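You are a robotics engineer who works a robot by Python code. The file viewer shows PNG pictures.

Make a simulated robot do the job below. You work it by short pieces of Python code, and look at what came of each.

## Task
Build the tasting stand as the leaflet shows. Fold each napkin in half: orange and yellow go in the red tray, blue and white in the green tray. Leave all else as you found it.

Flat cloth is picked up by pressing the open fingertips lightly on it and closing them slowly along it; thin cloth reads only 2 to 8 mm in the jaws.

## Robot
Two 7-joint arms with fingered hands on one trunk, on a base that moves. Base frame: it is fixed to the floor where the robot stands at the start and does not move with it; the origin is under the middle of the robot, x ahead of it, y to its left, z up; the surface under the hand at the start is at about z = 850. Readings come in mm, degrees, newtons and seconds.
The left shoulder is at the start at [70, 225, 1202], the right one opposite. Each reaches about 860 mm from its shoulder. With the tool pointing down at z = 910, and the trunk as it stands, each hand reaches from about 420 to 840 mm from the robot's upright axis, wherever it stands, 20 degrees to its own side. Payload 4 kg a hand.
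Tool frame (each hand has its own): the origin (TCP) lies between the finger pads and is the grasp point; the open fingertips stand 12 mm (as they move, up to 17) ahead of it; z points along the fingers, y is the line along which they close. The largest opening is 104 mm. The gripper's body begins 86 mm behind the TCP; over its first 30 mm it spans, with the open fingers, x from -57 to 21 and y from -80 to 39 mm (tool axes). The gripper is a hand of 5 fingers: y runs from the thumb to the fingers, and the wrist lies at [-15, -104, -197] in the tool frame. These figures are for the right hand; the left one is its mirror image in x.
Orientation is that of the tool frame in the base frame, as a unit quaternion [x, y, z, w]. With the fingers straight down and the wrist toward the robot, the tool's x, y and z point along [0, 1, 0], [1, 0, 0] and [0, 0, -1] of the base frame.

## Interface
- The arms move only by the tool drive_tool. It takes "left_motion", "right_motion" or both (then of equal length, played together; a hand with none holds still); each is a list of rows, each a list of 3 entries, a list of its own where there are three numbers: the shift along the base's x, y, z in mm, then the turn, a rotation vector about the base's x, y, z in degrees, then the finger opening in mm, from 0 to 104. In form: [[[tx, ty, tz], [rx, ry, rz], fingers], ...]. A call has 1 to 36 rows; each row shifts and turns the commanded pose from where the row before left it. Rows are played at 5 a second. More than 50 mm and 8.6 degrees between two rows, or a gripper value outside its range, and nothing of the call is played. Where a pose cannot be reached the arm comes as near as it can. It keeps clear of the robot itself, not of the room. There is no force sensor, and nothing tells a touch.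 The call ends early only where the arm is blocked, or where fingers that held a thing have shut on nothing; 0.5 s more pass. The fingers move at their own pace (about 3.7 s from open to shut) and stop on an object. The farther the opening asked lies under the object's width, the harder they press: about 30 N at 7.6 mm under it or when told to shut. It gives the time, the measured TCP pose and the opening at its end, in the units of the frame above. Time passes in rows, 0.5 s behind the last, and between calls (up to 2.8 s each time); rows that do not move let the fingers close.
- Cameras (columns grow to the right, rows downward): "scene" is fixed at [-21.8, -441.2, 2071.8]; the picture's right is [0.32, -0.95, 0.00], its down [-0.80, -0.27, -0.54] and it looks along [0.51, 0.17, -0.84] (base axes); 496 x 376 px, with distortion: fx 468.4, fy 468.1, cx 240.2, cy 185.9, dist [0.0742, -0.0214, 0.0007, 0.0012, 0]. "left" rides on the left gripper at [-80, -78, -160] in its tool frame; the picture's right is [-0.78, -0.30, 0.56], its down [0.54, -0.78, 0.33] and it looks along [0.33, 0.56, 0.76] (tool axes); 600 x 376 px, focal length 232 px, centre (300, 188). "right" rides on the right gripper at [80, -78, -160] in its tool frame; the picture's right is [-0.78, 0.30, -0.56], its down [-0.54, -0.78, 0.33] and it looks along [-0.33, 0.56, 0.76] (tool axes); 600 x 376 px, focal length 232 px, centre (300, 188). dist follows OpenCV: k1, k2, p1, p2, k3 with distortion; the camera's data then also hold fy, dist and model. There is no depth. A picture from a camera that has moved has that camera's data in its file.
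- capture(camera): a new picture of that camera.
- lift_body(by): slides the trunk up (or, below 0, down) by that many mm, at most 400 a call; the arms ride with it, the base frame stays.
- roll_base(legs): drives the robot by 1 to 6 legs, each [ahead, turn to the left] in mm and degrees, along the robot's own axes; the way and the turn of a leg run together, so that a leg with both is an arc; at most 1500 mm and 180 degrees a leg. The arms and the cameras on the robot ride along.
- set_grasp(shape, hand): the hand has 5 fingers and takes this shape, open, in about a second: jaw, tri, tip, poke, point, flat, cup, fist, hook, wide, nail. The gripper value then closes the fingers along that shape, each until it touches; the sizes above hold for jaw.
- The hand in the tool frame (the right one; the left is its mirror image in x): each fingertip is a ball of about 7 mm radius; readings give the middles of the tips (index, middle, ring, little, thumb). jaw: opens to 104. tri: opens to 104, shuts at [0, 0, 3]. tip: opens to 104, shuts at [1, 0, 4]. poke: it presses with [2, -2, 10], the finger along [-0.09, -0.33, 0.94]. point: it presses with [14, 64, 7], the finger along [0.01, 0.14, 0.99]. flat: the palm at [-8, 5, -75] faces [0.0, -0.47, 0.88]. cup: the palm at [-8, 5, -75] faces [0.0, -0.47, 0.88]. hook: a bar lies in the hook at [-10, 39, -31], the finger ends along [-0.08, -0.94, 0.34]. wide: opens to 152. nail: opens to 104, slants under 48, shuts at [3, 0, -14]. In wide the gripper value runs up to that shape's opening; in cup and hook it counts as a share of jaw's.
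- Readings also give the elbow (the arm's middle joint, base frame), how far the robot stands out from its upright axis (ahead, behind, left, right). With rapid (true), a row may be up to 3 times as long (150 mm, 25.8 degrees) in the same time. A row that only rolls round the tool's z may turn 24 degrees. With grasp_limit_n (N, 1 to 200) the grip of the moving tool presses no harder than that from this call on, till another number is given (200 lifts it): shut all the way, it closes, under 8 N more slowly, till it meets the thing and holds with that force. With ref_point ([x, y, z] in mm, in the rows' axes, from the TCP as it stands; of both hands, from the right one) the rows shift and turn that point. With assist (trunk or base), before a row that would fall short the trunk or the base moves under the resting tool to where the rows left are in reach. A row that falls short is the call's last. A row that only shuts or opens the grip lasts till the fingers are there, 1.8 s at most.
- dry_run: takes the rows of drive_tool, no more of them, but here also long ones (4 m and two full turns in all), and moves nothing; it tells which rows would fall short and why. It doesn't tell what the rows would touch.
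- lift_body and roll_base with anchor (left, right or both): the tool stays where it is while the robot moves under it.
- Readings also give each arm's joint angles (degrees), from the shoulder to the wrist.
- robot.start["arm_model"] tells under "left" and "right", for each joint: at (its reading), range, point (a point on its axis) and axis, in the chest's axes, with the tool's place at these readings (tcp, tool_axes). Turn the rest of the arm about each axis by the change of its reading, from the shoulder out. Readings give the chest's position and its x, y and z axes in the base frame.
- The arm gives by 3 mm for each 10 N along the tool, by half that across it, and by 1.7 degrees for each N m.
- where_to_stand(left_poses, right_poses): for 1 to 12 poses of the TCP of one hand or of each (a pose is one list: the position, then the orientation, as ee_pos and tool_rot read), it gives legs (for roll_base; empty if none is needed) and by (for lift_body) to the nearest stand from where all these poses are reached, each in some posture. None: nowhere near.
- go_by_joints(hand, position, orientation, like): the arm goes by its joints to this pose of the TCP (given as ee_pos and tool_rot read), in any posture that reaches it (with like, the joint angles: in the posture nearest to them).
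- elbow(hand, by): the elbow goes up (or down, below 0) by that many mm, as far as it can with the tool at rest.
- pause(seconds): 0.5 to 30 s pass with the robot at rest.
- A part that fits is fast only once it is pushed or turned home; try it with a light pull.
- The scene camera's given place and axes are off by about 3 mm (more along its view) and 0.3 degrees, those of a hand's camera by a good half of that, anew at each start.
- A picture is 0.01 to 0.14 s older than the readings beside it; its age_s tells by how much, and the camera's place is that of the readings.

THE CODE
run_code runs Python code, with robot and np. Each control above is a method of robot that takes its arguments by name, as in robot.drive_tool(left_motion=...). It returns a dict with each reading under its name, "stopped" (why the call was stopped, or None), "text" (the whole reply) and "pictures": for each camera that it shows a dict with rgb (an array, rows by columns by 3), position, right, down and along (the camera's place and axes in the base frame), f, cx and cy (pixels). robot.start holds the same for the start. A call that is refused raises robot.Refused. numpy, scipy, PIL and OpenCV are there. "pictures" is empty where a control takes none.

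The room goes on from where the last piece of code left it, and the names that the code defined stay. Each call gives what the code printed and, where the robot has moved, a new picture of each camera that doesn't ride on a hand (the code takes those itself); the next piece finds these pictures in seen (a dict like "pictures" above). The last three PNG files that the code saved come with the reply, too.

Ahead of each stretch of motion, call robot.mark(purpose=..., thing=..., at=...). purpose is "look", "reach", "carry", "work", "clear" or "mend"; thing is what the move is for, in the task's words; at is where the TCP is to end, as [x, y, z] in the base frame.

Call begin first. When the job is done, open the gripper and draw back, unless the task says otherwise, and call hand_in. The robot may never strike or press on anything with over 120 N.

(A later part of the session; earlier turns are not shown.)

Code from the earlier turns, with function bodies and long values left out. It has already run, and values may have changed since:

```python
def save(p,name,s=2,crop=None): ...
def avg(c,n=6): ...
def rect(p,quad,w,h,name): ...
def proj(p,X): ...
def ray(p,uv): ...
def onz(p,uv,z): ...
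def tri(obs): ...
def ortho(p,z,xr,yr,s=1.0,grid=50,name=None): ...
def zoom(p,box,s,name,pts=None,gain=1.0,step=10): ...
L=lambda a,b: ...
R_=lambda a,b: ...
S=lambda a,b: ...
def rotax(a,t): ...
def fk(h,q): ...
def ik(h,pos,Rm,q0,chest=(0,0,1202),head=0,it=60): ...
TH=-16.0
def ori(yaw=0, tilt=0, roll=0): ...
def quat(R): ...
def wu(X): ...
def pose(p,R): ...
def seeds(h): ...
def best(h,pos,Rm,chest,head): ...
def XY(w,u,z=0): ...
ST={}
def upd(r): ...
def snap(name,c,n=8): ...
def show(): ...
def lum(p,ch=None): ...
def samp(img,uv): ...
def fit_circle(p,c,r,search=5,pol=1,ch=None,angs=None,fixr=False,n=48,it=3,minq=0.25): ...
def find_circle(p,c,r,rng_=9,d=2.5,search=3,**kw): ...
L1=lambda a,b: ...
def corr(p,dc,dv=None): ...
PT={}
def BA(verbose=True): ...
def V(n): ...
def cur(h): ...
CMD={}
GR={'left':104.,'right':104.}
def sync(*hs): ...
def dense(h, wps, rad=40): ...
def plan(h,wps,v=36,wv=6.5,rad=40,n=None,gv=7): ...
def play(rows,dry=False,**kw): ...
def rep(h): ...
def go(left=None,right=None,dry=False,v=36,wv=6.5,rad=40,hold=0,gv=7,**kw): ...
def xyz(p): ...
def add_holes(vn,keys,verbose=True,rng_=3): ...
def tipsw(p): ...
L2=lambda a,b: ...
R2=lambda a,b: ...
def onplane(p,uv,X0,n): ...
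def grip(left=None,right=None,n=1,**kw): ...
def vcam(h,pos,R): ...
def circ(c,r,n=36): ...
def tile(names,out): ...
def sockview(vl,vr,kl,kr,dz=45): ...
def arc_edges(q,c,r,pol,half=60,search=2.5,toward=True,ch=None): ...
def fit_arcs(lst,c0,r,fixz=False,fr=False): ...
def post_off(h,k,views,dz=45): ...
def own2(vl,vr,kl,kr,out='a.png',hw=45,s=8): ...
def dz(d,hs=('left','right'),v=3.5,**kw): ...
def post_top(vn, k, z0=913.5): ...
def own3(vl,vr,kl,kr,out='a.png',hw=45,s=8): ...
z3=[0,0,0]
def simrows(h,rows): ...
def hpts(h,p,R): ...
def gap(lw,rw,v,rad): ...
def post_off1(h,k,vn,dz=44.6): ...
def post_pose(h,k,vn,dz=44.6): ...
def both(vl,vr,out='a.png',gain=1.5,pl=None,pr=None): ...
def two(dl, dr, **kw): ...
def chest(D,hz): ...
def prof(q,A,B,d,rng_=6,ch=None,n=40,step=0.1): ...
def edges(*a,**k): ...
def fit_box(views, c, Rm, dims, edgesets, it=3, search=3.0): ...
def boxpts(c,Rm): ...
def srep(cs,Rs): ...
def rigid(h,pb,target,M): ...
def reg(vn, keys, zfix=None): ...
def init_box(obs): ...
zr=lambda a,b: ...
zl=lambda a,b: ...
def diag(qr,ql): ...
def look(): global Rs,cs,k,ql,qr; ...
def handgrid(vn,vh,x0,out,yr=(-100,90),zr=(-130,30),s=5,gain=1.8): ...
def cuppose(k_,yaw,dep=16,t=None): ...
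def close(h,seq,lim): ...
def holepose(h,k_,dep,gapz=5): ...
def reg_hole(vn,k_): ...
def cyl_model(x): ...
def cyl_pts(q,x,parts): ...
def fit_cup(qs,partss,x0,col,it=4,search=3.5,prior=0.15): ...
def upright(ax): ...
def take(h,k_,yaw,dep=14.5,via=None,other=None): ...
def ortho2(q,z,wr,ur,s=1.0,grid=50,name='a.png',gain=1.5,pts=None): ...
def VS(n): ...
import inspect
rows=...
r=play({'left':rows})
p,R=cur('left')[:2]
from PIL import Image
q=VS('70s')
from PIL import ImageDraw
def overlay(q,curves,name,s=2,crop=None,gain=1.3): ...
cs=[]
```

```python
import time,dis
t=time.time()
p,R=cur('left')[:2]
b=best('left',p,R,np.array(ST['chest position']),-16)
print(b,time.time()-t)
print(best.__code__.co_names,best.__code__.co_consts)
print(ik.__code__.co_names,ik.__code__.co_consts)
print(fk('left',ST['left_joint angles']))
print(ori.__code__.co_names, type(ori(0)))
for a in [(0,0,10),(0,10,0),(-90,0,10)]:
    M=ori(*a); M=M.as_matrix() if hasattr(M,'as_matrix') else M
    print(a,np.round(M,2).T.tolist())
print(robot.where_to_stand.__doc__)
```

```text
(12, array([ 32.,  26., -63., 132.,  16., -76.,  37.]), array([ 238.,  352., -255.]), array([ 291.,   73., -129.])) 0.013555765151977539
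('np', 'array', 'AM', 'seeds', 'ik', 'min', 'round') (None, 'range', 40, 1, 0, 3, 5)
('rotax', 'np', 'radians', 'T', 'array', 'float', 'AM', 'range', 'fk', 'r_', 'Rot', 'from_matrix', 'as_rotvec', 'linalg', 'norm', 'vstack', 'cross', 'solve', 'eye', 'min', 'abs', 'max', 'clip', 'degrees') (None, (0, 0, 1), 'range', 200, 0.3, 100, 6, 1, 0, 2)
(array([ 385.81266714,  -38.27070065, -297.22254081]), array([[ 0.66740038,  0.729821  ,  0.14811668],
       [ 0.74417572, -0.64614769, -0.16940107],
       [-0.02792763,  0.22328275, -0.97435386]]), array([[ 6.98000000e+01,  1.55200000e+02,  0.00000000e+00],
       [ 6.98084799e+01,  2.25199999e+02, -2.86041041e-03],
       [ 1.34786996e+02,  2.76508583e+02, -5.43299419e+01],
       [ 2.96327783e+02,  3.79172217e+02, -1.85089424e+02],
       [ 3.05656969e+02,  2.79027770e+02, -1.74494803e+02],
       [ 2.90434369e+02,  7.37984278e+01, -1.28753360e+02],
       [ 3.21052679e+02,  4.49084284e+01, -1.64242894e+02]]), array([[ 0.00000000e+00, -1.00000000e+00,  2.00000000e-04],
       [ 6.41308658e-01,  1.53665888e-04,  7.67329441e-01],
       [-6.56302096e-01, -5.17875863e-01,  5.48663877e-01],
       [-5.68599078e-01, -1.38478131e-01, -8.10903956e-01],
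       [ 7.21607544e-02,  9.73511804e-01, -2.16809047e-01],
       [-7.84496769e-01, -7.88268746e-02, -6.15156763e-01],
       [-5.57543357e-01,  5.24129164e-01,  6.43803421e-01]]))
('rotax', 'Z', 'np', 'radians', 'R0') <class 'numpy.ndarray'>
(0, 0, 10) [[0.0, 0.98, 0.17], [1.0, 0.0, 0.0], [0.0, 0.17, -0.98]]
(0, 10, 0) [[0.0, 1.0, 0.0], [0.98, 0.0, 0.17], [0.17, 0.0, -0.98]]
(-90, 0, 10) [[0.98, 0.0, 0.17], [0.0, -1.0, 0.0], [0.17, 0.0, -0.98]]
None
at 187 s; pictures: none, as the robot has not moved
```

```python
def side_poses(side,ro=8,yi=4):
    s=-1 if side=='R' else 1
    far,near=('left','right') if side=='R' else ('right','left')
    def O(h,tilt,yaw=90*s):
        sg=1 if h=='right' else -1
        return ori(TH+yaw+sg*yi,tilt,sg*ro)
    P={}
    if side=='R':
        P['n1']=[(far,XY(545,-353,862),O(far,0)),(near,XY(334,-353,862),O(near,0)),(far,XY(545,-353,1000),O(far,0)),(near,XY(334,-353,1000),O(near,0))]
        P['n2']=[(far,XY(828,-354,862),O(far,0)),(near,XY(612,-343,862),O(near,0)),(far,XY(828,-354,1000),O(far,10)),(near,XY(612,-343,1000),O(near,10))]
        P['t']=[(far,XY(605,-670,990),O(far,15)),(near,XY(395,-670,990),O(near,15)),(far,XY(605,-550,885),O(far,25)),(near,XY(395,-550,885),O(near,25))]
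    else:
        P['n1']=[(far,XY(548,298,862),O(far,0)),(near,XY(336,313,862),O(near,0)),(far,XY(548,298,1000),O(far,0)),(near,XY(336,313,1000),O(near,0))]
        P['n2']=[(far,XY(800,299,862),O(far,0)),(near,XY(612,302,862),O(near,0)),(far,XY(800,299,1000),O(far,10)),(near,XY(612,302,1000),O(near,10))]
        P['t']=[(far,XY(635,645,990),O(far,15)),(near,XY(425,645,990),O(near,15)),(far,XY(635,530,885),O(far,25)),(near,XY(425,530,885),O(near,25))]
    return P
def marg(poses,bw,bu,phi,cz):
    c=XY(bw,bu,cz); m=[]
    for h,p,R in poses:
        b=best(h,p,R,c,TH+phi)
        m.append(-1 if b is None else b[0])
    return m
P=side_poses('R')
t=time.time()
res=[]
for cz in (1230,1310):
  for phi in (-40,-55,-70):
    for bw in (100,190):
      for bu in (0,-70,-140):
        m={k:marg(v,bw,bu,phi,cz) for k,v in P.items()}
        res.append((cz,phi,bw,bu,m)); print(cz,phi,bw,bu,m)
print(time.time()-t)
```

```text
1230 -40 100 0 {'n1': [49, 9, 45, 2], 'n2': [-1, 14, -1, 4], 't': [-1, 25, -1, 27]}
1230 -40 100 -70 {'n1': [49, 9, 41, 2], 'n2': [-1, 8, -1, -1], 't': [-1, 15, 35, 20]}
1230 -40 100 -140 {'n1': [38, 11, 30, -1], 'n2': [-1, -1, 37, -1], 't': [21, 7, 50, 15]}
1230 -40 190 0 {'n1': [47, 4, 42, -1], 'n2': [-1, 10, 45, 2], 't': [-1, 27, 24, 26]}
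1230 -40 190 -70 {'n1': [36, 4, 28, -1], 'n2': [44, 5, 53, 2], 't': [-1, 16, 39, 21]}
1230 -40 190 -140 {'n1': [25, 8, 16, -1], 'n2': [56, 2, 54, 2], 't': [26, 4, 52, 19]}
1230 -55 100 0 {'n1': [48, 13, 39, 2], 'n2': [-1, -1, 29, -1], 't': [-1, 31, 48, 26]}
1230 -55 100 -70 {'n1': [36, 13, 28, 2], 'n2': [23, -1, 48, -1], 't': [33, 22, 60, 17]}
1230 -55 100 -140 {'n1': [27, 10, 18, 2], 'n2': [42, -1, 43, -1], 't': [51, 15, 58, 9]}
1230 -55 190 0 {'n1': [36, 13, 28, 2], 'n2': [50, 11, 58, 2], 't': [-1, 29, 50, 24]}
1230 -55 190 -70 {'n1': [24, 12, 15, -1], 'n2': [60, 5, 55, -1], 't': [37, 19, 57, 20]}
1230 -55 190 -140 {'n1': [15, 14, 5, -1], 'n2': [60, -1, 55, -1], 't': [50, 10, 44, 17]}
1230 -70 100 0 {'n1': [36, 11, 27, 2], 'n2': [29, -1, 48, -1], 't': [31, 21, 67, 20]}
1230 -70 100 -70 {'n1': [27, 8, 18, 2], 'n2': [46, -1, 48, -1], 't': [61, 23, 58, 18]}
1230 -70 100 -140 {'n1': [20, 6, 10, 2], 'n2': [49, -1, 37, -1], 't': [63, 19, 47, 14]}
1230 -70 190 0 {'n1': [25, 17, 16, 2], 'n2': [61, -1, 58, -1], 't': [50, 36, 58, 31]}
1230 -70 190 -70 {'n1': [15, 18, 4, 2], 'n2': [61, -1, 43, -1], 't': [63, 25, 44, 23]}
1230 -70 190 -140 {'n1': [7, 16, -1, 2], 'n2': [38, -1, 23, -1], 't': [49, 17, 33, 15]}
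1310 -40 100 0 {'n1': [46, 23, 50, 2], 'n2': [-1, 10, -1, 12], 't': [-1, 34, -1, 28]}
1310 -40 100 -70 {'n1': [58, 18, 44, 2], 'n2': [-1, 4, -1, 5], 't': [-1, 27, 25, 20]}
1310 -40 100 -140 {'n1': [48, 13, 34, 2], 'n2': [-1, -1, 27, -1], 't': [11, 21, 42, 12]}
1310 -40 190 0 {'n1': [45, 16, 45, -1], 'n2': [-1, 20, 38, 6], 't': [-1, 34, 10, 28]}
1310 -40 190 -70 {'n1': [46, 16, 32, -1], 'n2': [24, 15, 56, -1], 't': [-1, 26, 32, 20]}
1310 -40 190 -140 {'n1': [35, 19, 20, -1], 'n2': [46, 11, 55, -1], 't': [25, 20, 46, 16]}
1310 -55 100 0 {'n1': [57, 18, 43, 2], 'n2': [-1, -1, 14, -1], 't': [-1, 39, 30, 30]}
1310 -55 100 -70 {'n1': [46, 14, 31, 2], 'n2': [-1, -1, 41, -1], 't': [17, 28, 53, 27]}
1310 -55 100 -140 {'n1': [37, 10, 22, 2], 'n2': [20, -1, 50, -1], 't': [49, 20, 62, 20]}
1310 -55 190 0 {'n1': [46, 24, 31, 2], 'n2': [35, 9, 61, 8], 't': [-1, 37, 43, 35]}
1310 -55 190 -70 {'n1': [34, 23, 19, 2], 'n2': [53, 3, 59, -1], 't': [35, 30, 57, 27]}
1310 -55 190 -140 {'n1': [26, 21, 9, 2], 'n2': [62, -1, 59, -1], 't': [50, 24, 55, 19]}
1310 -70 100 0 {'n1': [46, 22, 31, 7], 'n2': [-1, -1, 44, -1], 't': [12, 19, 56, 17]}
1310 -70 100 -70 {'n1': [37, 17, 22, 5], 'n2': [27, -1, 50, -1], 't': [54, 22, 68, 16]}
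1310 -70 100 -140 {'n1': [30, 13, 14, 3], 'n2': [40, -1, 23, -1], 't': [68, 22, 58, 13]}
1310 -70 190 0 {'n1': [35, 23, 20, 3], 'n2': [55, -1, 62, -1], 't': [46, 36, 67, 33]}
1310 -70 190 -70 {'n1': [25, 21, 9, 2], 'n2': [62, -1, 41, -1], 't': [62, 33, 56, 29]}
1310 -70 190 -140 {'n1': [19, 19, -1, 5], 'n2': [49, -1, 22, -1], 't': [54, 23, 45, 26]}
13.93554973602295
at 187 s; pictures: none, as the robot has not moved
```

```python
def posesO(side,far,tl=20):
    near='left' if far=='right' else 'right'
    def O(h,tilt=0,roll=0):
        return ori(TH+(90 if h=='right' else -90),tilt,roll)
    P={}
    if side=='R':
        L=[('n1',545,-353,334,-353),('n2',828,-354,612,-343)]; tw=(605,395); tu=(-520,-640)
    else:
        L=[('n1',548,298,336,313),('n2',800,299,612,302)]; tw=(635,425); tu=(500,620)
    for k,a,b,c,d in L:
        P[k]=[(far,XY(a,b,862),O(far)),(near,XY(c,d,862),O(near)),(far,XY(a,b,1000),O(far)),(near,XY(c,d,1000),O(near))]
    P['t']=[(far,XY(tw[0],tu[0],990),O(far)),(near,XY(tw[1],tu[0],990),O(near)),(far,XY(tw[0],tu[1],885),O(far)),(near,XY(tw[1],tu[1],885),O(near))]
    return P
for far in ('left','right'):
  P=posesO('R',far)
  print(far)
  for cz in (1310,):
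    for phi in (0,-20,-35):
      for bw in (50,170):
        for bu in (-100,-250,-400):
          m={k:marg(v,bw,bu,phi,cz) for k,v in P.items()}
          print(cz,phi,bw,bu,m,min(min(v) for v in m.values()))
```

```text
left
1310 0 50 -100 {'n1': [-1, 26, 9, 10], 'n2': [-1, 51, -1, 42], 't': [-1, 37, -1, 39]} -1
1310 0 50 -250 {'n1': [32, 21, 35, 4], 'n2': [-1, 50, -1, 47], 't': [-1, 23, -1, 48]} -1
1310 0 50 -400 {'n1': [53, 29, 49, 14], 'n2': [-1, 30, -1, 35], 't': [26, 16, -1, 31]} -1
1310 0 170 -100 {'n1': [13, 13, 15, -1], 'n2': [-1, 53, -1, 39], 't': [-1, 26, -1, 22]} -1
1310 0 170 -250 {'n1': [40, 7, 35, -1], 'n2': [-1, 49, -1, 35], 't': [10, 4, -1, 32]} -1
1310 0 170 -400 {'n1': [37, 17, 22, -1], 'n2': [-1, 44, 33, 44], 't': [36, -1, 13, 14]} -1
1310 -20 50 -100 {'n1': [35, 38, 39, 23], 'n2': [-1, -1, -1, 33], 't': [-1, 35, -1, 31]} -1
1310 -20 50 -250 {'n1': [54, 34, 40, 19], 'n2': [-1, 7, -1, 21], 't': [32, 37, -1, 47]} -1
1310 -20 50 -400 {'n1': [45, 33, 31, 28], 'n2': [-1, -1, -1, -1], 't': [55, 32, 34, 46]} -1
1310 -20 170 -100 {'n1': [37, 20, 39, 3], 'n2': [-1, 51, 16, 40], 't': [7, 35, -1, 39]} -1
1310 -20 170 -250 {'n1': [34, 16, 19, -1], 'n2': [38, 37, 50, 40], 't': [37, 15, 10, 40]} -1
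1310 -20 170 -400 {'n1': [24, 25, 7, 9], 'n2': [52, 17, 50, 20], 't': [31, 8, 40, 24]} 7
1310 -35 50 -100 {'n1': [57, 50, 46, 36], 'n2': [-1, -1, -1, -1], 't': [27, 29, -1, -1]} -1
1310 -35 50 -250 {'n1': [42, 40, 28, 31], 'n2': [-1, -1, 23, -1], 't': [56, 37, 28, 41]} -1
1310 -35 50 -400 {'n1': [36, 20, 21, 17], 'n2': [-1, -1, 37, -1], 't': [42, 36, 58, 46]} -1
1310 -35 170 -100 {'n1': [42, 29, 28, 14], 'n2': [34, 27, 52, 33], 't': [31, 32, -1, 31]} -1
1310 -35 170 -250 {'n1': [24, 24, 7, 8], 'n2': [61, 16, 57, 20], 't': [40, 27, 34, 51]} 7
1310 -35 170 -400 {'n1': [17, 31, -1, 17], 'n2': [60, -1, 54, -1], 't': [19, 20, 45, 35]} -1
right
1310 0 50 -100 {'n1': [55, 15, 47, 14], 'n2': [-1, -1, -1, -1], 't': [29, -1, -1, -1]} -1
1310 0 50 -250 {'n1': [60, 36, 47, 21], 'n2': [-1, 24, -1, 30], 't': [42, 12, 38, -1]} -1
1310 0 50 -400 {'n1': [40, 22, 44, 6], 'n2': [-1, 45, -1, 47], 't': [48, 33, 52, 17]} -1
1310 0 170 -100 {'n1': [40, 15, 26, 8], 'n2': [-1, 11, 29, 15], 't': [40, -1, 37, -1]} -1
1310 0 170 -250 {'n1': [36, 24, 21, 7], 'n2': [-1, 38, 39, 40], 't': [40, 9, 47, -1]} -1
1310 0 170 -400 {'n1': [43, 9, 29, -1], 'n2': [-1, 50, 17, 36], 't': [34, 16, 48, 17]} -1
1310 -20 50 -100 {'n1': [42, 34, 37, 31], 'n2': [-1, 31, -1, 37], 't': [-1, 9, -1, -1]} -1
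1310 -20 50 -250 {'n1': [30, 23, 34, 6], 'n2': [-1, 57, -1, 54], 't': [33, 35, -1, 12]} -1
1310 -20 50 -400 {'n1': [10, 12, 15, -1], 'n2': [-1, 60, -1, 46], 't': [26, 17, 23, 39]} -1
1310 -20 170 -100 {'n1': [55, 27, 42, 22], 'n2': [-1, 39, -1, 41], 't': [30, 3, -1, -1]} -1
1310 -20 170 -250 {'n1': [47, 15, 38, -1], 'n2': [-1, 43, -1, 29], 't': [40, 26, 41, 8]} -1
1310 -20 170 -400 {'n1': [26, 4, 27, -1], 'n2': [-1, 35, -1, 20], 't': [43, 4, 50, 33]} -1
1310 -35 50 -100 {'n1': [-1, 34, 22, 19], 'n2': [-1, 56, -1, 57], 't': [-1, 29, -1, -1]} -1
1310 -35 50 -250 {'n1': [-1, 15, 11, -1], 'n2': [-1, 55, -1, 40], 't': [-1, 29, -1, 32]} -1
1310 -35 50 -400 {'n1': [-1, 8, -1, -1], 'n2': [-1, 50, -1, 36], 't': [-1, 6, -1, 34]} -1
1310 -35 170 -100 {'n1': [41, 31, 36, 15], 'n2': [-1, 50, -1, 36], 't': [24, 20, -1, -1]} -1
1310 -35 170 -250 {'n1': [28, 10, 30, -1], 'n2': [-1, 32, -1, 17], 't': [33, 20, 27, 24]} -1
1310 -35 170 -400 {'n1': [9, 3, 10, -1], 'n2': [-1, 27, -1, 11], 't': [23, -1, 30, 26]} -1
at 187 s; pictures: none, as the robot has not moved
```

```python
ortho2(V('70r'),852.8,(290,600),(-420,-200),s=3,grid=50,name='/tmp/a.png',gain=1.6)
ortho2(V('70l'),852.8,(290,880),(-720,-190),s=1.6,grid=50,name='/tmp/b.png',gain=1.6)
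ortho2(V('70l'),0,(-400,1100),(-1600,-200),s=0.6,grid=100,name='/tmp/c.png',gain=1.6)
```

```text
at 187 s; pictures: a.png, b.png, c.png
```

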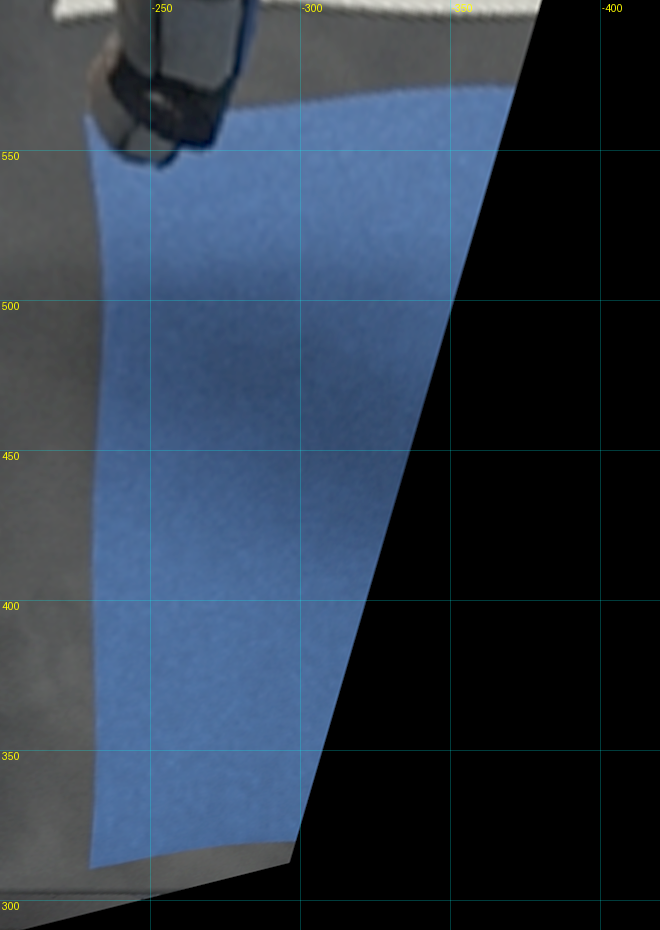

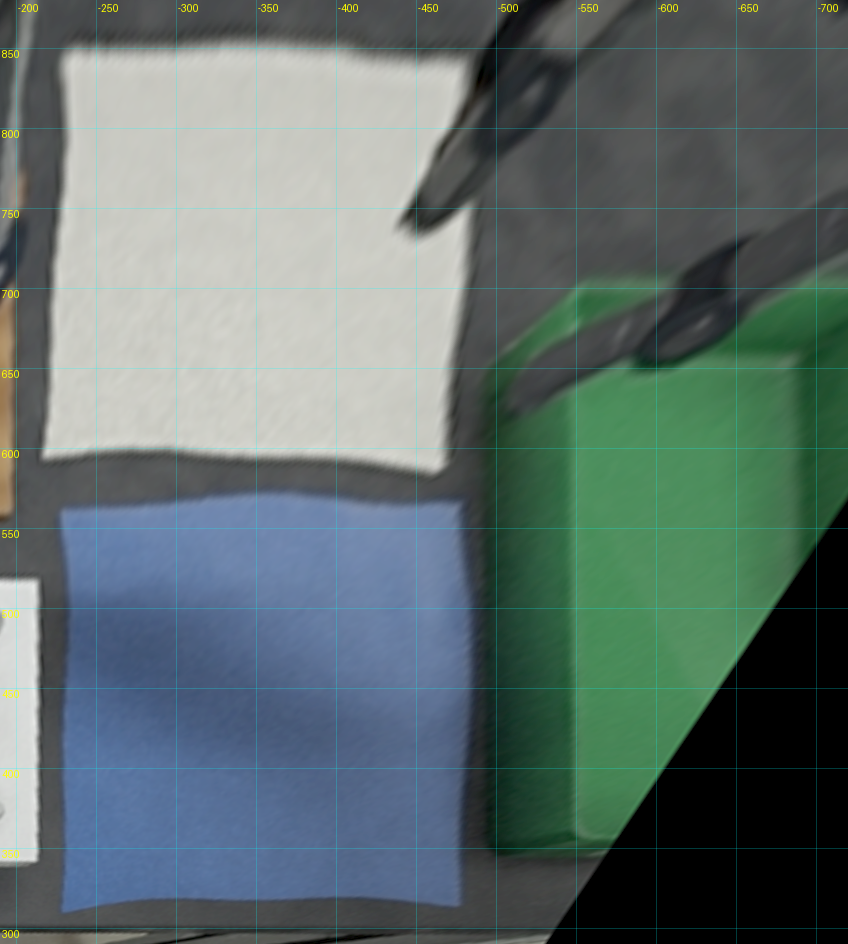

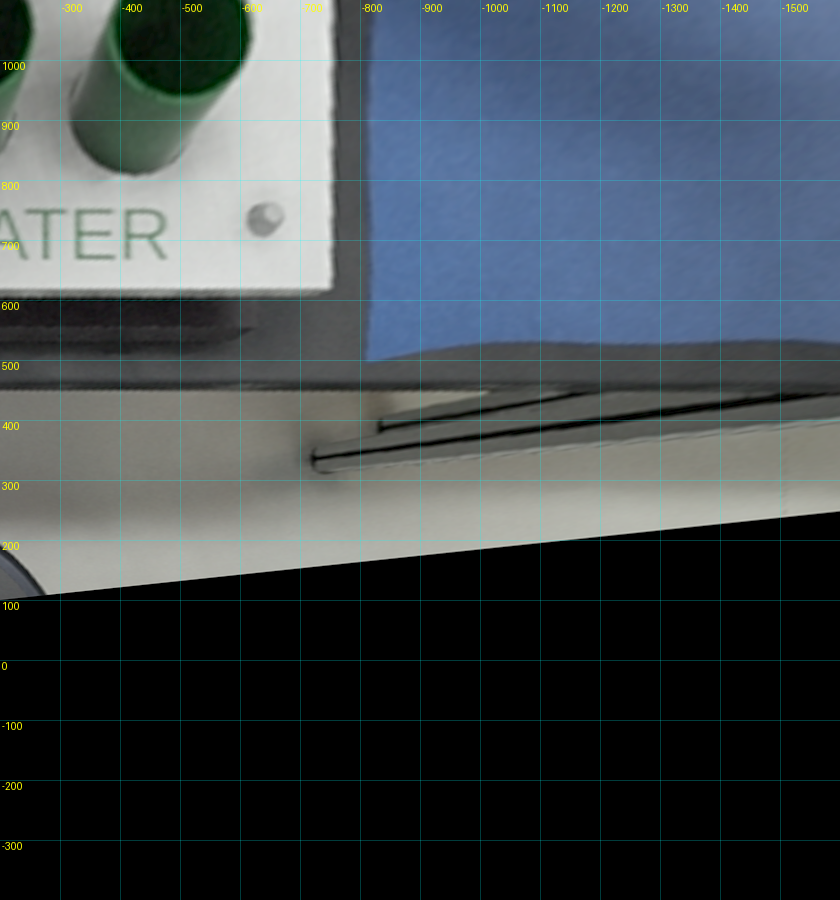

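```python
def OO(h,side,tl=0,roll=0):
    # tl>0: fold ridge leans toward the table's middle
    far='left' if side=='R' else 'right'
    return ori(TH+(90 if h=='right' else -90), tl if h==far else -tl, roll)
def posesO(side,tl=25):
    far='left' if side=='R' else 'right'; near='left' if far=='right' else 'right'
    P={}
    if side=='R':
        L=[('n1',548,-354,342,-353),('n2',828,-354,620,-343)]; tw=(603,397); tu=(-665,-560)
    else:
        L=[('n1',548,298,342,313),('n2',805,299,630,302)]; tw=(630,424); tu=(645,540)
    for k,a,b,c,d in L:
        P[k]=[(far,XY(a,b,862),OO(far,side)),(near,XY(c,d,862),OO(near,side)),(far,XY(a,b,970),OO(far,side,10)),(near,XY(c,d,970),OO(near,side,10))]
    P['t']=[(far,XY(tw[0],tu[0],985),OO(far,side,tl)),(near,XY(tw[1],tu[0],985),OO(near,side,tl)),(far,XY(tw[0],tu[1],885),OO(far,side,tl)),(near,XY(tw[1],tu[1],885),OO(near,side,tl))]
    return P
P=posesO('R')
res=[]
for cz in (1250,1310):
    for phi in (-25,-35,-45):
      for bw in (120,160,200):
        for bu in (-80,-140,-200):
          m={k:marg(v,bw,bu,phi,cz) for k,v in P.items()}
          res.append((min(min(v) for v in m.values()),cz,phi,bw,bu,m))
res.sort(key=lambda x:-x[0])
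for r_ in res[:20]: print(r_)
ims=[Image.fromarray(V(n)['rgb']) for n in ['1r','22l','25l','47l']]
o=Image.new('RGB',(1200,752))
for i,im in enumerate(ims): o.paste(im,((i%2)*600,(i//2)*376))
o.save('/tmp/a.png')
```

```text
(15, 1310, -45, 200, -80, {'n1': [35, 35, 20, 18], 'n2': [58, 15, 67, 20], 't': [27, 27, 42, 39]})
(14, 1250, -35, 120, -140, {'n1': [36, 28, 24, 17], 'n2': [32, 14, 51, 17], 't': [25, 22, 41, 33]})
(14, 1250, -45, 200, -80, {'n1': [28, 27, 14, 14], 'n2': [66, 19, 62, 21], 't': [29, 20, 45, 32]})
(13, 1310, -35, 160, -140, {'n1': [38, 29, 23, 13], 'n2': [40, 21, 61, 24], 't': [23, 29, 39, 41]})
(12, 1310, -35, 160, -200, {'n1': [30, 27, 16, 12], 'n2': [52, 16, 63, 18], 't': [36, 29, 49, 36]})
(11, 1310, -45, 200, -140, {'n1': [27, 30, 11, 13], 'n2': [68, 13, 59, 16], 't': [39, 27, 52, 38]})
(10, 1250, -35, 120, -200, {'n1': [28, 26, 17, 16], 'n2': [46, 10, 57, 11], 't': [38, 22, 52, 31]})
(9, 1250, -35, 160, -80, {'n1': [40, 26, 27, 13], 'n2': [36, 28, 53, 28], 't': [9, 21, 31, 34]})
(9, 1250, -35, 160, -140, {'n1': [30, 21, 18, 9], 'n2': [52, 24, 61, 24], 't': [26, 22, 42, 33]})
(8, 1250, -25, 120, -200, {'n1': [36, 19, 25, 8], 'n2': [19, 28, 44, 27], 't': [21, 25, 36, 29]})
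(8, 1250, -35, 160, -200, {'n1': [22, 19, 10, 8], 'n2': [61, 20, 60, 19], 't': [37, 22, 53, 30]})
(7, 1310, -35, 200, -80, {'n1': [43, 28, 27, 10], 'n2': [42, 33, 55, 33], 't': [7, 29, 27, 43]})
(6, 1250, -35, 200, -80, {'n1': [36, 20, 22, 6], 'n2': [48, 36, 57, 28], 't': [12, 21, 31, 35]})
(6, 1250, -45, 160, -80, {'n1': [32, 34, 19, 21], 'n2': [55, 6, 65, 12], 't': [30, 20, 46, 31]})
(6, 1250, -45, 160, -140, {'n1': [23, 29, 10, 17], 'n2': [65, 6, 63, 9], 't': [42, 20, 56, 30]})
(6, 1310, -35, 200, -140, {'n1': [34, 23, 18, 6], 'n2': [55, 29, 65, 31], 't': [24, 30, 39, 35]})
(5, 1250, -45, 200, -140, {'n1': [19, 22, 5, 9], 'n2': [66, 17, 55, 17], 't': [40, 20, 51, 31]})
(5, 1310, -25, 160, -200, {'n1': [38, 21, 23, 5], 'n2': [33, 32, 53, 33], 't': [20, 31, 35, 28]})
(5, 1310, -35, 200, -200, {'n1': [26, 21, 11, 5], 'n2': [65, 25, 63, 25], 't': [35, 30, 49, 29]})
(4, 1310, -45, 200, -200, {'n1': [20, 27, 4, 12], 'n2': [67, 10, 54, 11], 't': [49, 27, 49, 37]})
at 187 s; pictures: a.png
```

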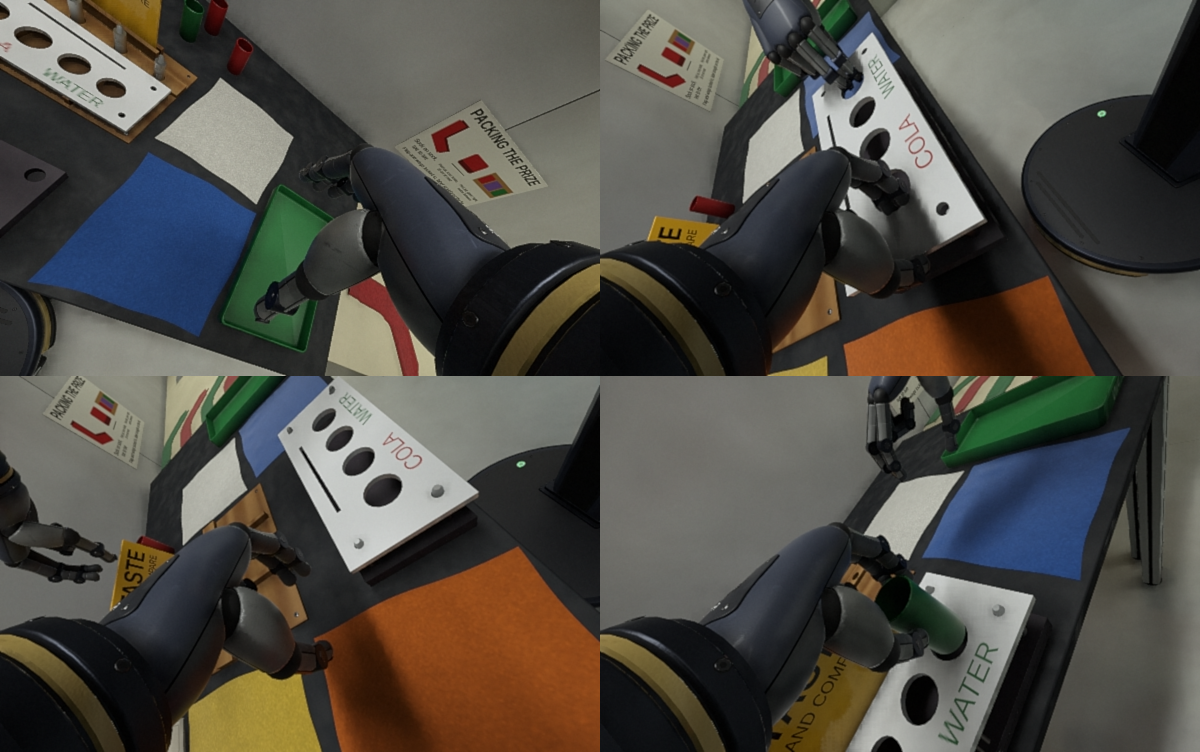

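```python
from scipy.spatial.transform import Rotation as Rot
def Rz(a): return Rot.from_euler('z',a,degrees=True).as_matrix()
def rows_of(p0,R0_,seq,g=50):
    rows=[];p,R=np.array(p0,float),R0_
    for s in seq:
        q,Q=s[0],s[1]
        rows.append([[float(x) for x in (q-p)],[float(x) for x in Rot.from_matrix(Q@R.T).as_rotvec(degrees=True)],float(s[2]) if len(s)>2 and s[2] is not None else g]); p,R=q,Q
    return rows
def emul(seqs,bw,bu,phi,dzc=0,pre=None):
    x,y,hd=ST['robot x, y, heading']
    c0=np.array([x,y,0.]); c1=XY(bw,bu,dzc); M=Rz(hd-(TH+phi))
    kw={}
    for h,seq in seqs.items():
        s2=[(c0+M@(s[0]-c1),M@s[1])+tuple(s[2:]) for s in seq]
        if pre: s2=[pre[h]]+s2
        kw[h+'_motion']=rows_of(CMD[h][0],CMD[h][1],s2)
    r=robot.dry_run(**kw); return r['text']
def seqR():
    S={'left':[],'right':[]}
    def add(fw,fu,nw,nu,z,tl):
        S['left'].append((XY(fw,fu,z),OO('left','R',tl))); S['right'].append((XY(nw,nu,z),OO('right','R',tl)))
    add(551,-354,341,-354,920,0); add(551,-354,341,-354,862,0); add(551,-354,341,-354,950,0); add(565,-420,355,-420,1000,10)
    add(603,-665,393,-665,990,25); add(603,-560,393,-560,885,25); add(603,-545,393,-545,950,20)
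    add(830,-354,620,-343,920,0); add(830,-354,620,-343,862,0); add(830,-354,620,-343,950,0); add(790,-420,580,-420,1000,10)
    add(603,-665,393,-665,990,25); add(603,-560,393,-560,885,25); add(603,-545,393,-545,1000,20)
    return S
for b in [(159,-142,-40),(165,-125,-36)]:
    print(b,emul(seqR(),*b))
```

```text
(159, -142, -40) every row is in reach
left fingertips at the last pose, as now bent (base frame): [[567.0, -219.0, 1006.0], [584.0, -212.0, 1006.0], [576.0, -154.0, 1049.0], [585.0, -147.0, 1056.0], [551.0, -160.0, 985.0]]
right fingertips at the last pose, as now bent (base frame): [[351.0, -247.0, 983.0], [367.0, -241.0, 983.0], [388.0, -252.0, 1054.0], [399.0, -245.0, 1060.0], [386.0, -303.0, 1008.0]]
(165, -125, -36) every row is in reach
left fingertips at the last pose, as now bent (base frame): [[551.0, -276.0, 1006.0], [568.0, -271.0, 1006.0], [564.0, -212.0, 1049.0], [573.0, -206.0, 1056.0], [539.0, -216.0, 985.0]]
right fingertips at the last pose, as now bent (base frame): [[333.0, -290.0, 983.0], [349.0, -284.0, 983.0], [370.0, -297.0, 1054.0], [382.0, -291.0, 1060.0], [364.0, -348.0, 1008.0]]
at 187 s; pictures: scene
```

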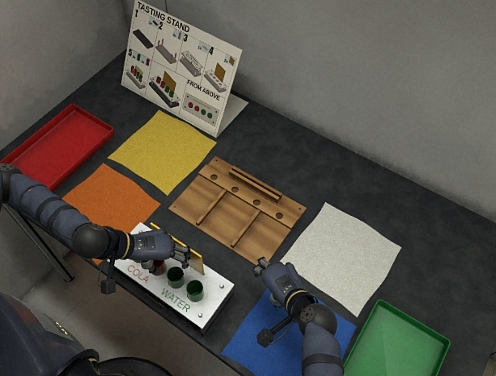

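```python
print(ST['time_s'],np.round(wu(cur('left')[0]),1),cur('left')[0][2])
robot.mark(purpose='clear',thing='tasting stand',at=[float(x) for x in (CMD['left'][0]+XY(-8,0,45))])
r=play({'left':[[list(XY(-4,0,20)),z3,50],[list(XY(-4,0,25)),z3,50]]})
print('elbow',np.round(wu(np.array(ST['left_elbow']))),ST['left_elbow'][2])
robot.mark(purpose='reach',thing='blue napkin',at=[float(x) for x in XY(425,-412,1059)])
r=robot.roll_base(legs=[[0,-40],[218,0]]); upd(r); sync()
print(r['stopped'],ST['robot x, y, heading'],np.round(wu(np.array(ST['robot x, y, heading'][:2]+[0]))))
rep('left');rep('right')
for h in('left','right'): print(h,'elbow',np.round(wu(np.array(ST[h+'_elbow']))),ST[h+'_elbow'][2])
snap('71l','left');snap('71r','right');snap('71s','scene')
both(V('71l'),V('71r'),'/tmp/a.png')
```

```text
186.8 [377.2 -39.1] 1013.8
left wuz [368.9 -38.7] 1058.8 err [ 1.6 -0.4 -1.4] [-0.01 -0.17 -0.04] grip 50.2 q [54.0, 30.0, -77.0, 137.0, 23.0, -78.0, 56.0]
elbow [305. 370.] 1141.0
None [114.8, -179.1, -55.7] [ 160. -140.]
left wuz [ 423.8 -412.3] 1059.9 err [0. 0. 0.] [0. 0. 0.] grip 50.2 q [54.0, 30.0, -77.0, 137.0, 23.0, -78.0, 56.0]
right wuz [ 360.  -641.1] 1015.0 err [0. 0. 0.] [0. 0. 0.] grip 54.7 q [62.0, 77.0, -82.0, 107.0, 126.0, -33.0, -62.0]
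left elbow [638. -58.] 1141.0
right elbow [ -68. -657.] 1268.0
Traceback (most recent call last):
  File "code108", line 12, in <module>
    both(V('71l'),V('71r'),'/tmp/a.png')
    ~~~~^^^^^^^^^^^^^^^^^^^^^^^^^^^^^^^^
  File "code41", line 7, in both
    q=V(vl);zoom(q,(250,130,430,310),4,'t0.jpg',gain=gain,pts=proj(q,tipsw(q) if pl is None else pl))
  File "code11", line 67, in V
    def V(n): p=VIEWS[n]; return corr(p,CC[p['cam']],DV.get(n))
                ~~~~~^^^
TypeError: unhashable type: 'dict'
at 191 s; pictures: scene
```

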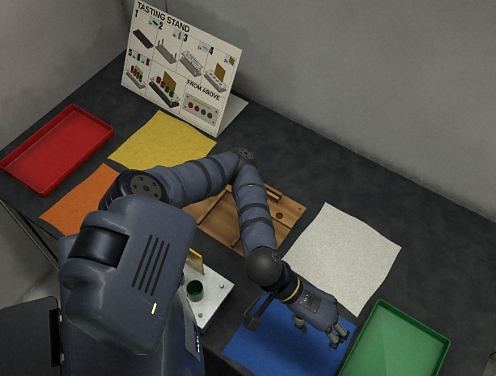

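```python
def pair(a,b,name='/tmp/p.png',s=1.5,gain=1.3):
    ims=[Image.fromarray(np.clip(V(n)['rgb']*gain,0,255).astype(np.uint8)).resize((int(600*s),int(376*s)),Image.LANCZOS) for n in (a,b)]
    o=Image.new('RGB',(int(600*s),int(752*s))); o.paste(ims[0],(0,0)); o.paste(ims[1],(0,int(376*s))); o.save(name)
pair('71l','71r')
ortho2(V('71l'),852.8,(280,900),(-740,-180),s=1.6,grid=50,name='/tmp/b.png',gain=1.5)
ortho2(V('71r'),852.8,(280,900),(-740,-180),s=1.6,grid=50,name='/tmp/c.png',gain=1.5)
```

```text
at 191 s; pictures: p.png, b.png, c.png
```

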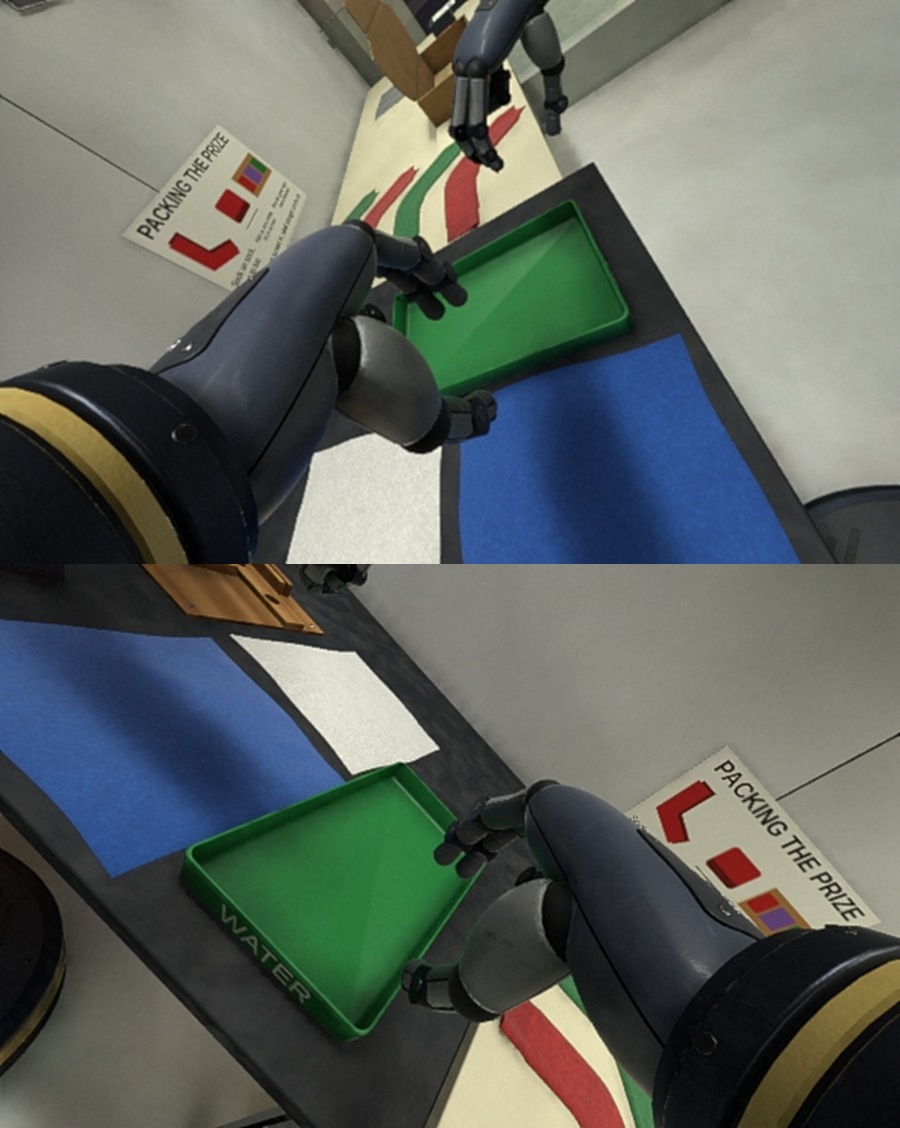

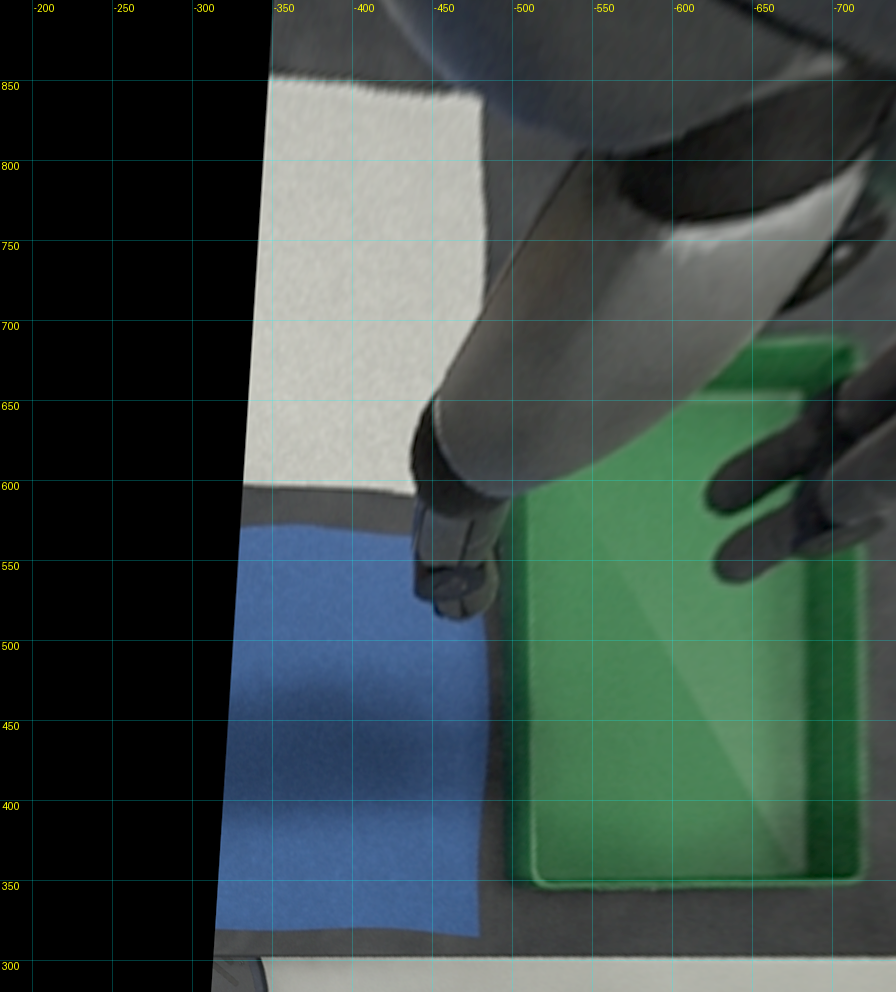

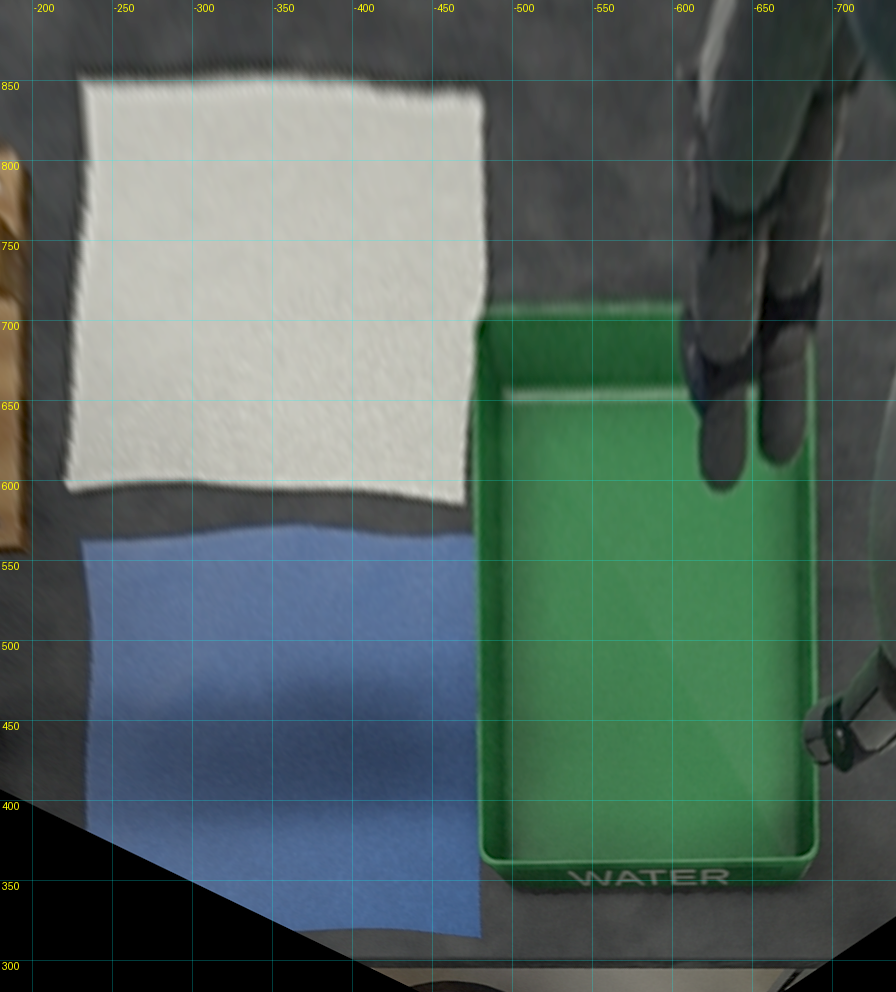

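```python
def ray_at(q,w,u,z0,z):
    c=np.array(q['position']); X=XY(w,u,z0); t=(z-c[2])/(X[2]-c[2]); return np.round(wu(c+t*(X-c)),1)
L,Rr=V('71l'),V('71r')
for z in (878,882,886,890):
    print(z,'near-left',ray_at(L,347,-511,852.8,z),ray_at(Rr,361,-480,852.8,z),'near-right',ray_at(L,348,-718,852.8,z),ray_at(Rr,363,-690,852.8,z),'far',ray_at(L,688,-680,852.8,z),ray_at(Rr,708,-550,852.8,z))
```

```text
878 near-left [ 345.9 -496.7] [ 348.8 -491.6] near-right [ 346.9 -688.7] [ 350.6 -683.4] far [ 662.3 -653.5] [ 665.7 -555.5]
882 near-left [ 345.8 -494.4] [ 346.9 -493.4] near-right [ 346.7 -684.1] [ 348.7 -682.3] far [ 658.2 -649.3] [ 659.  -556.4]
886 near-left [ 345.6 -492.2] [ 344.9 -495.2] near-right [ 346.5 -679.5] [ 346.7 -681.3] far [ 654.1 -645.1] [ 652.3 -557.2]
890 near-left [ 345.4 -489.9] [ 343.  -497.1] near-right [ 346.3 -674.8] [ 344.7 -680.2] far [ 650.  -640.9] [ 645.6 -558.1]
at 191 s; pictures: none, as the robot has not moved
```

```python
def ON(h,side,tl=0,roll=0):
    far='left' if side=='R' else 'right'
    return ori(TH+(90 if h=='right' else -90), (tl if h==far else -tl)+0.9, roll)
Lw=[(XY(535,-360,960),ON('left','R'),50),(XY(551,-354.5,874),ON('left','R'),50)]
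Rw=[(XY(343,-390,945),ori(TH+84,3),50),(XY(341,-354.5,874),ON('right','R'),50)]
r=go(left=Lw,right=Rw,dry=True); print(r['text'][:200])
if 'every row' in r['text']:
    robot.mark(purpose='reach',thing='blue napkin',at=[float(x) for x in XY(551,-354.5,862)])
    r=go(left=Lw,right=Rw)
    for h in('left','right'): print(h,'elbow',np.round(wu(np.array(ST[h+'_elbow']))),ST[h+'_elbow'][2],ST[h+'_fingertips'])
    snap('72l','left');snap('72r','right'); pair('72l','72r')
    ortho2(V('72l'),852.8,(280,620),(-520,-180),s=2.5,grid=50,name='/tmp/b.png',gain=1.5)
    ortho2(V('72r'),852.8,(280,620),(-520,-180),s=2.5,grid=50,name='/tmp/c.png',gain=1.5)
```

```text
every row is in reach
left fingertips at the last pose, as now bent (base frame): [[416.0, -522.0, 869.0], [433.0, -528.0, 869.0], [460.0, -494.0, 929.0], [471.0, -496.0, 935.0], [443.0, -463.0, 870.0]]
right fingertips at the last pose, as now bent (base frame): [[234.0, -401.0, 870.0], [250.0, -405.0, 869.0], [253.0, -451.0, 929.0], [265.0, -455.0, 935.0], [223.0, -471.0, 869.0]]
every row is in reach
left fingertips at the last pose, as now bent (base frame): [[416.0, -522.0, 869.0], [433.0, -528.0, 869.0], [460.0, -494.0, 929.0], [471.0, -496.0, 935.0], [443.0, -463.0, 870.0
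left wuz [ 553.  -356.5] 872.5 err [ 1.4 -2.5 -1.5] [0.12 0.2  0.01] grip 50.2 q [48.0, 46.0, -84.0, 110.0, 38.0, -42.0, 25.0]
right wuz [ 342.8 -355.8] 872.7 err [ 1.4 -1.7 -1.3] [-0.07  0.13  0.26] grip 49.8 q [59.0, 37.0, -101.0, 112.0, 90.0, -52.0, -64.0]
left elbow [641.  42.] 1149.0 [[-9.5, 30.9, 4.5], [9.1, 32.4, 4.6], [25.0, -7.1, -56.4], [36.8, -7.8, -62.4], [0.8, -32.9, 3.5]]
right elbow [ 131. -650.] 1168.0 [[7.6, 32.1, 3.9], [-9.2, 32.0, 4.7], [-25.0, -7.3, -55.3], [-36.0, -8.2, -62.2], [0.2, -33.4, 3.0]]
at 194 s; pictures: scene, p.png, b.png, c.png
```

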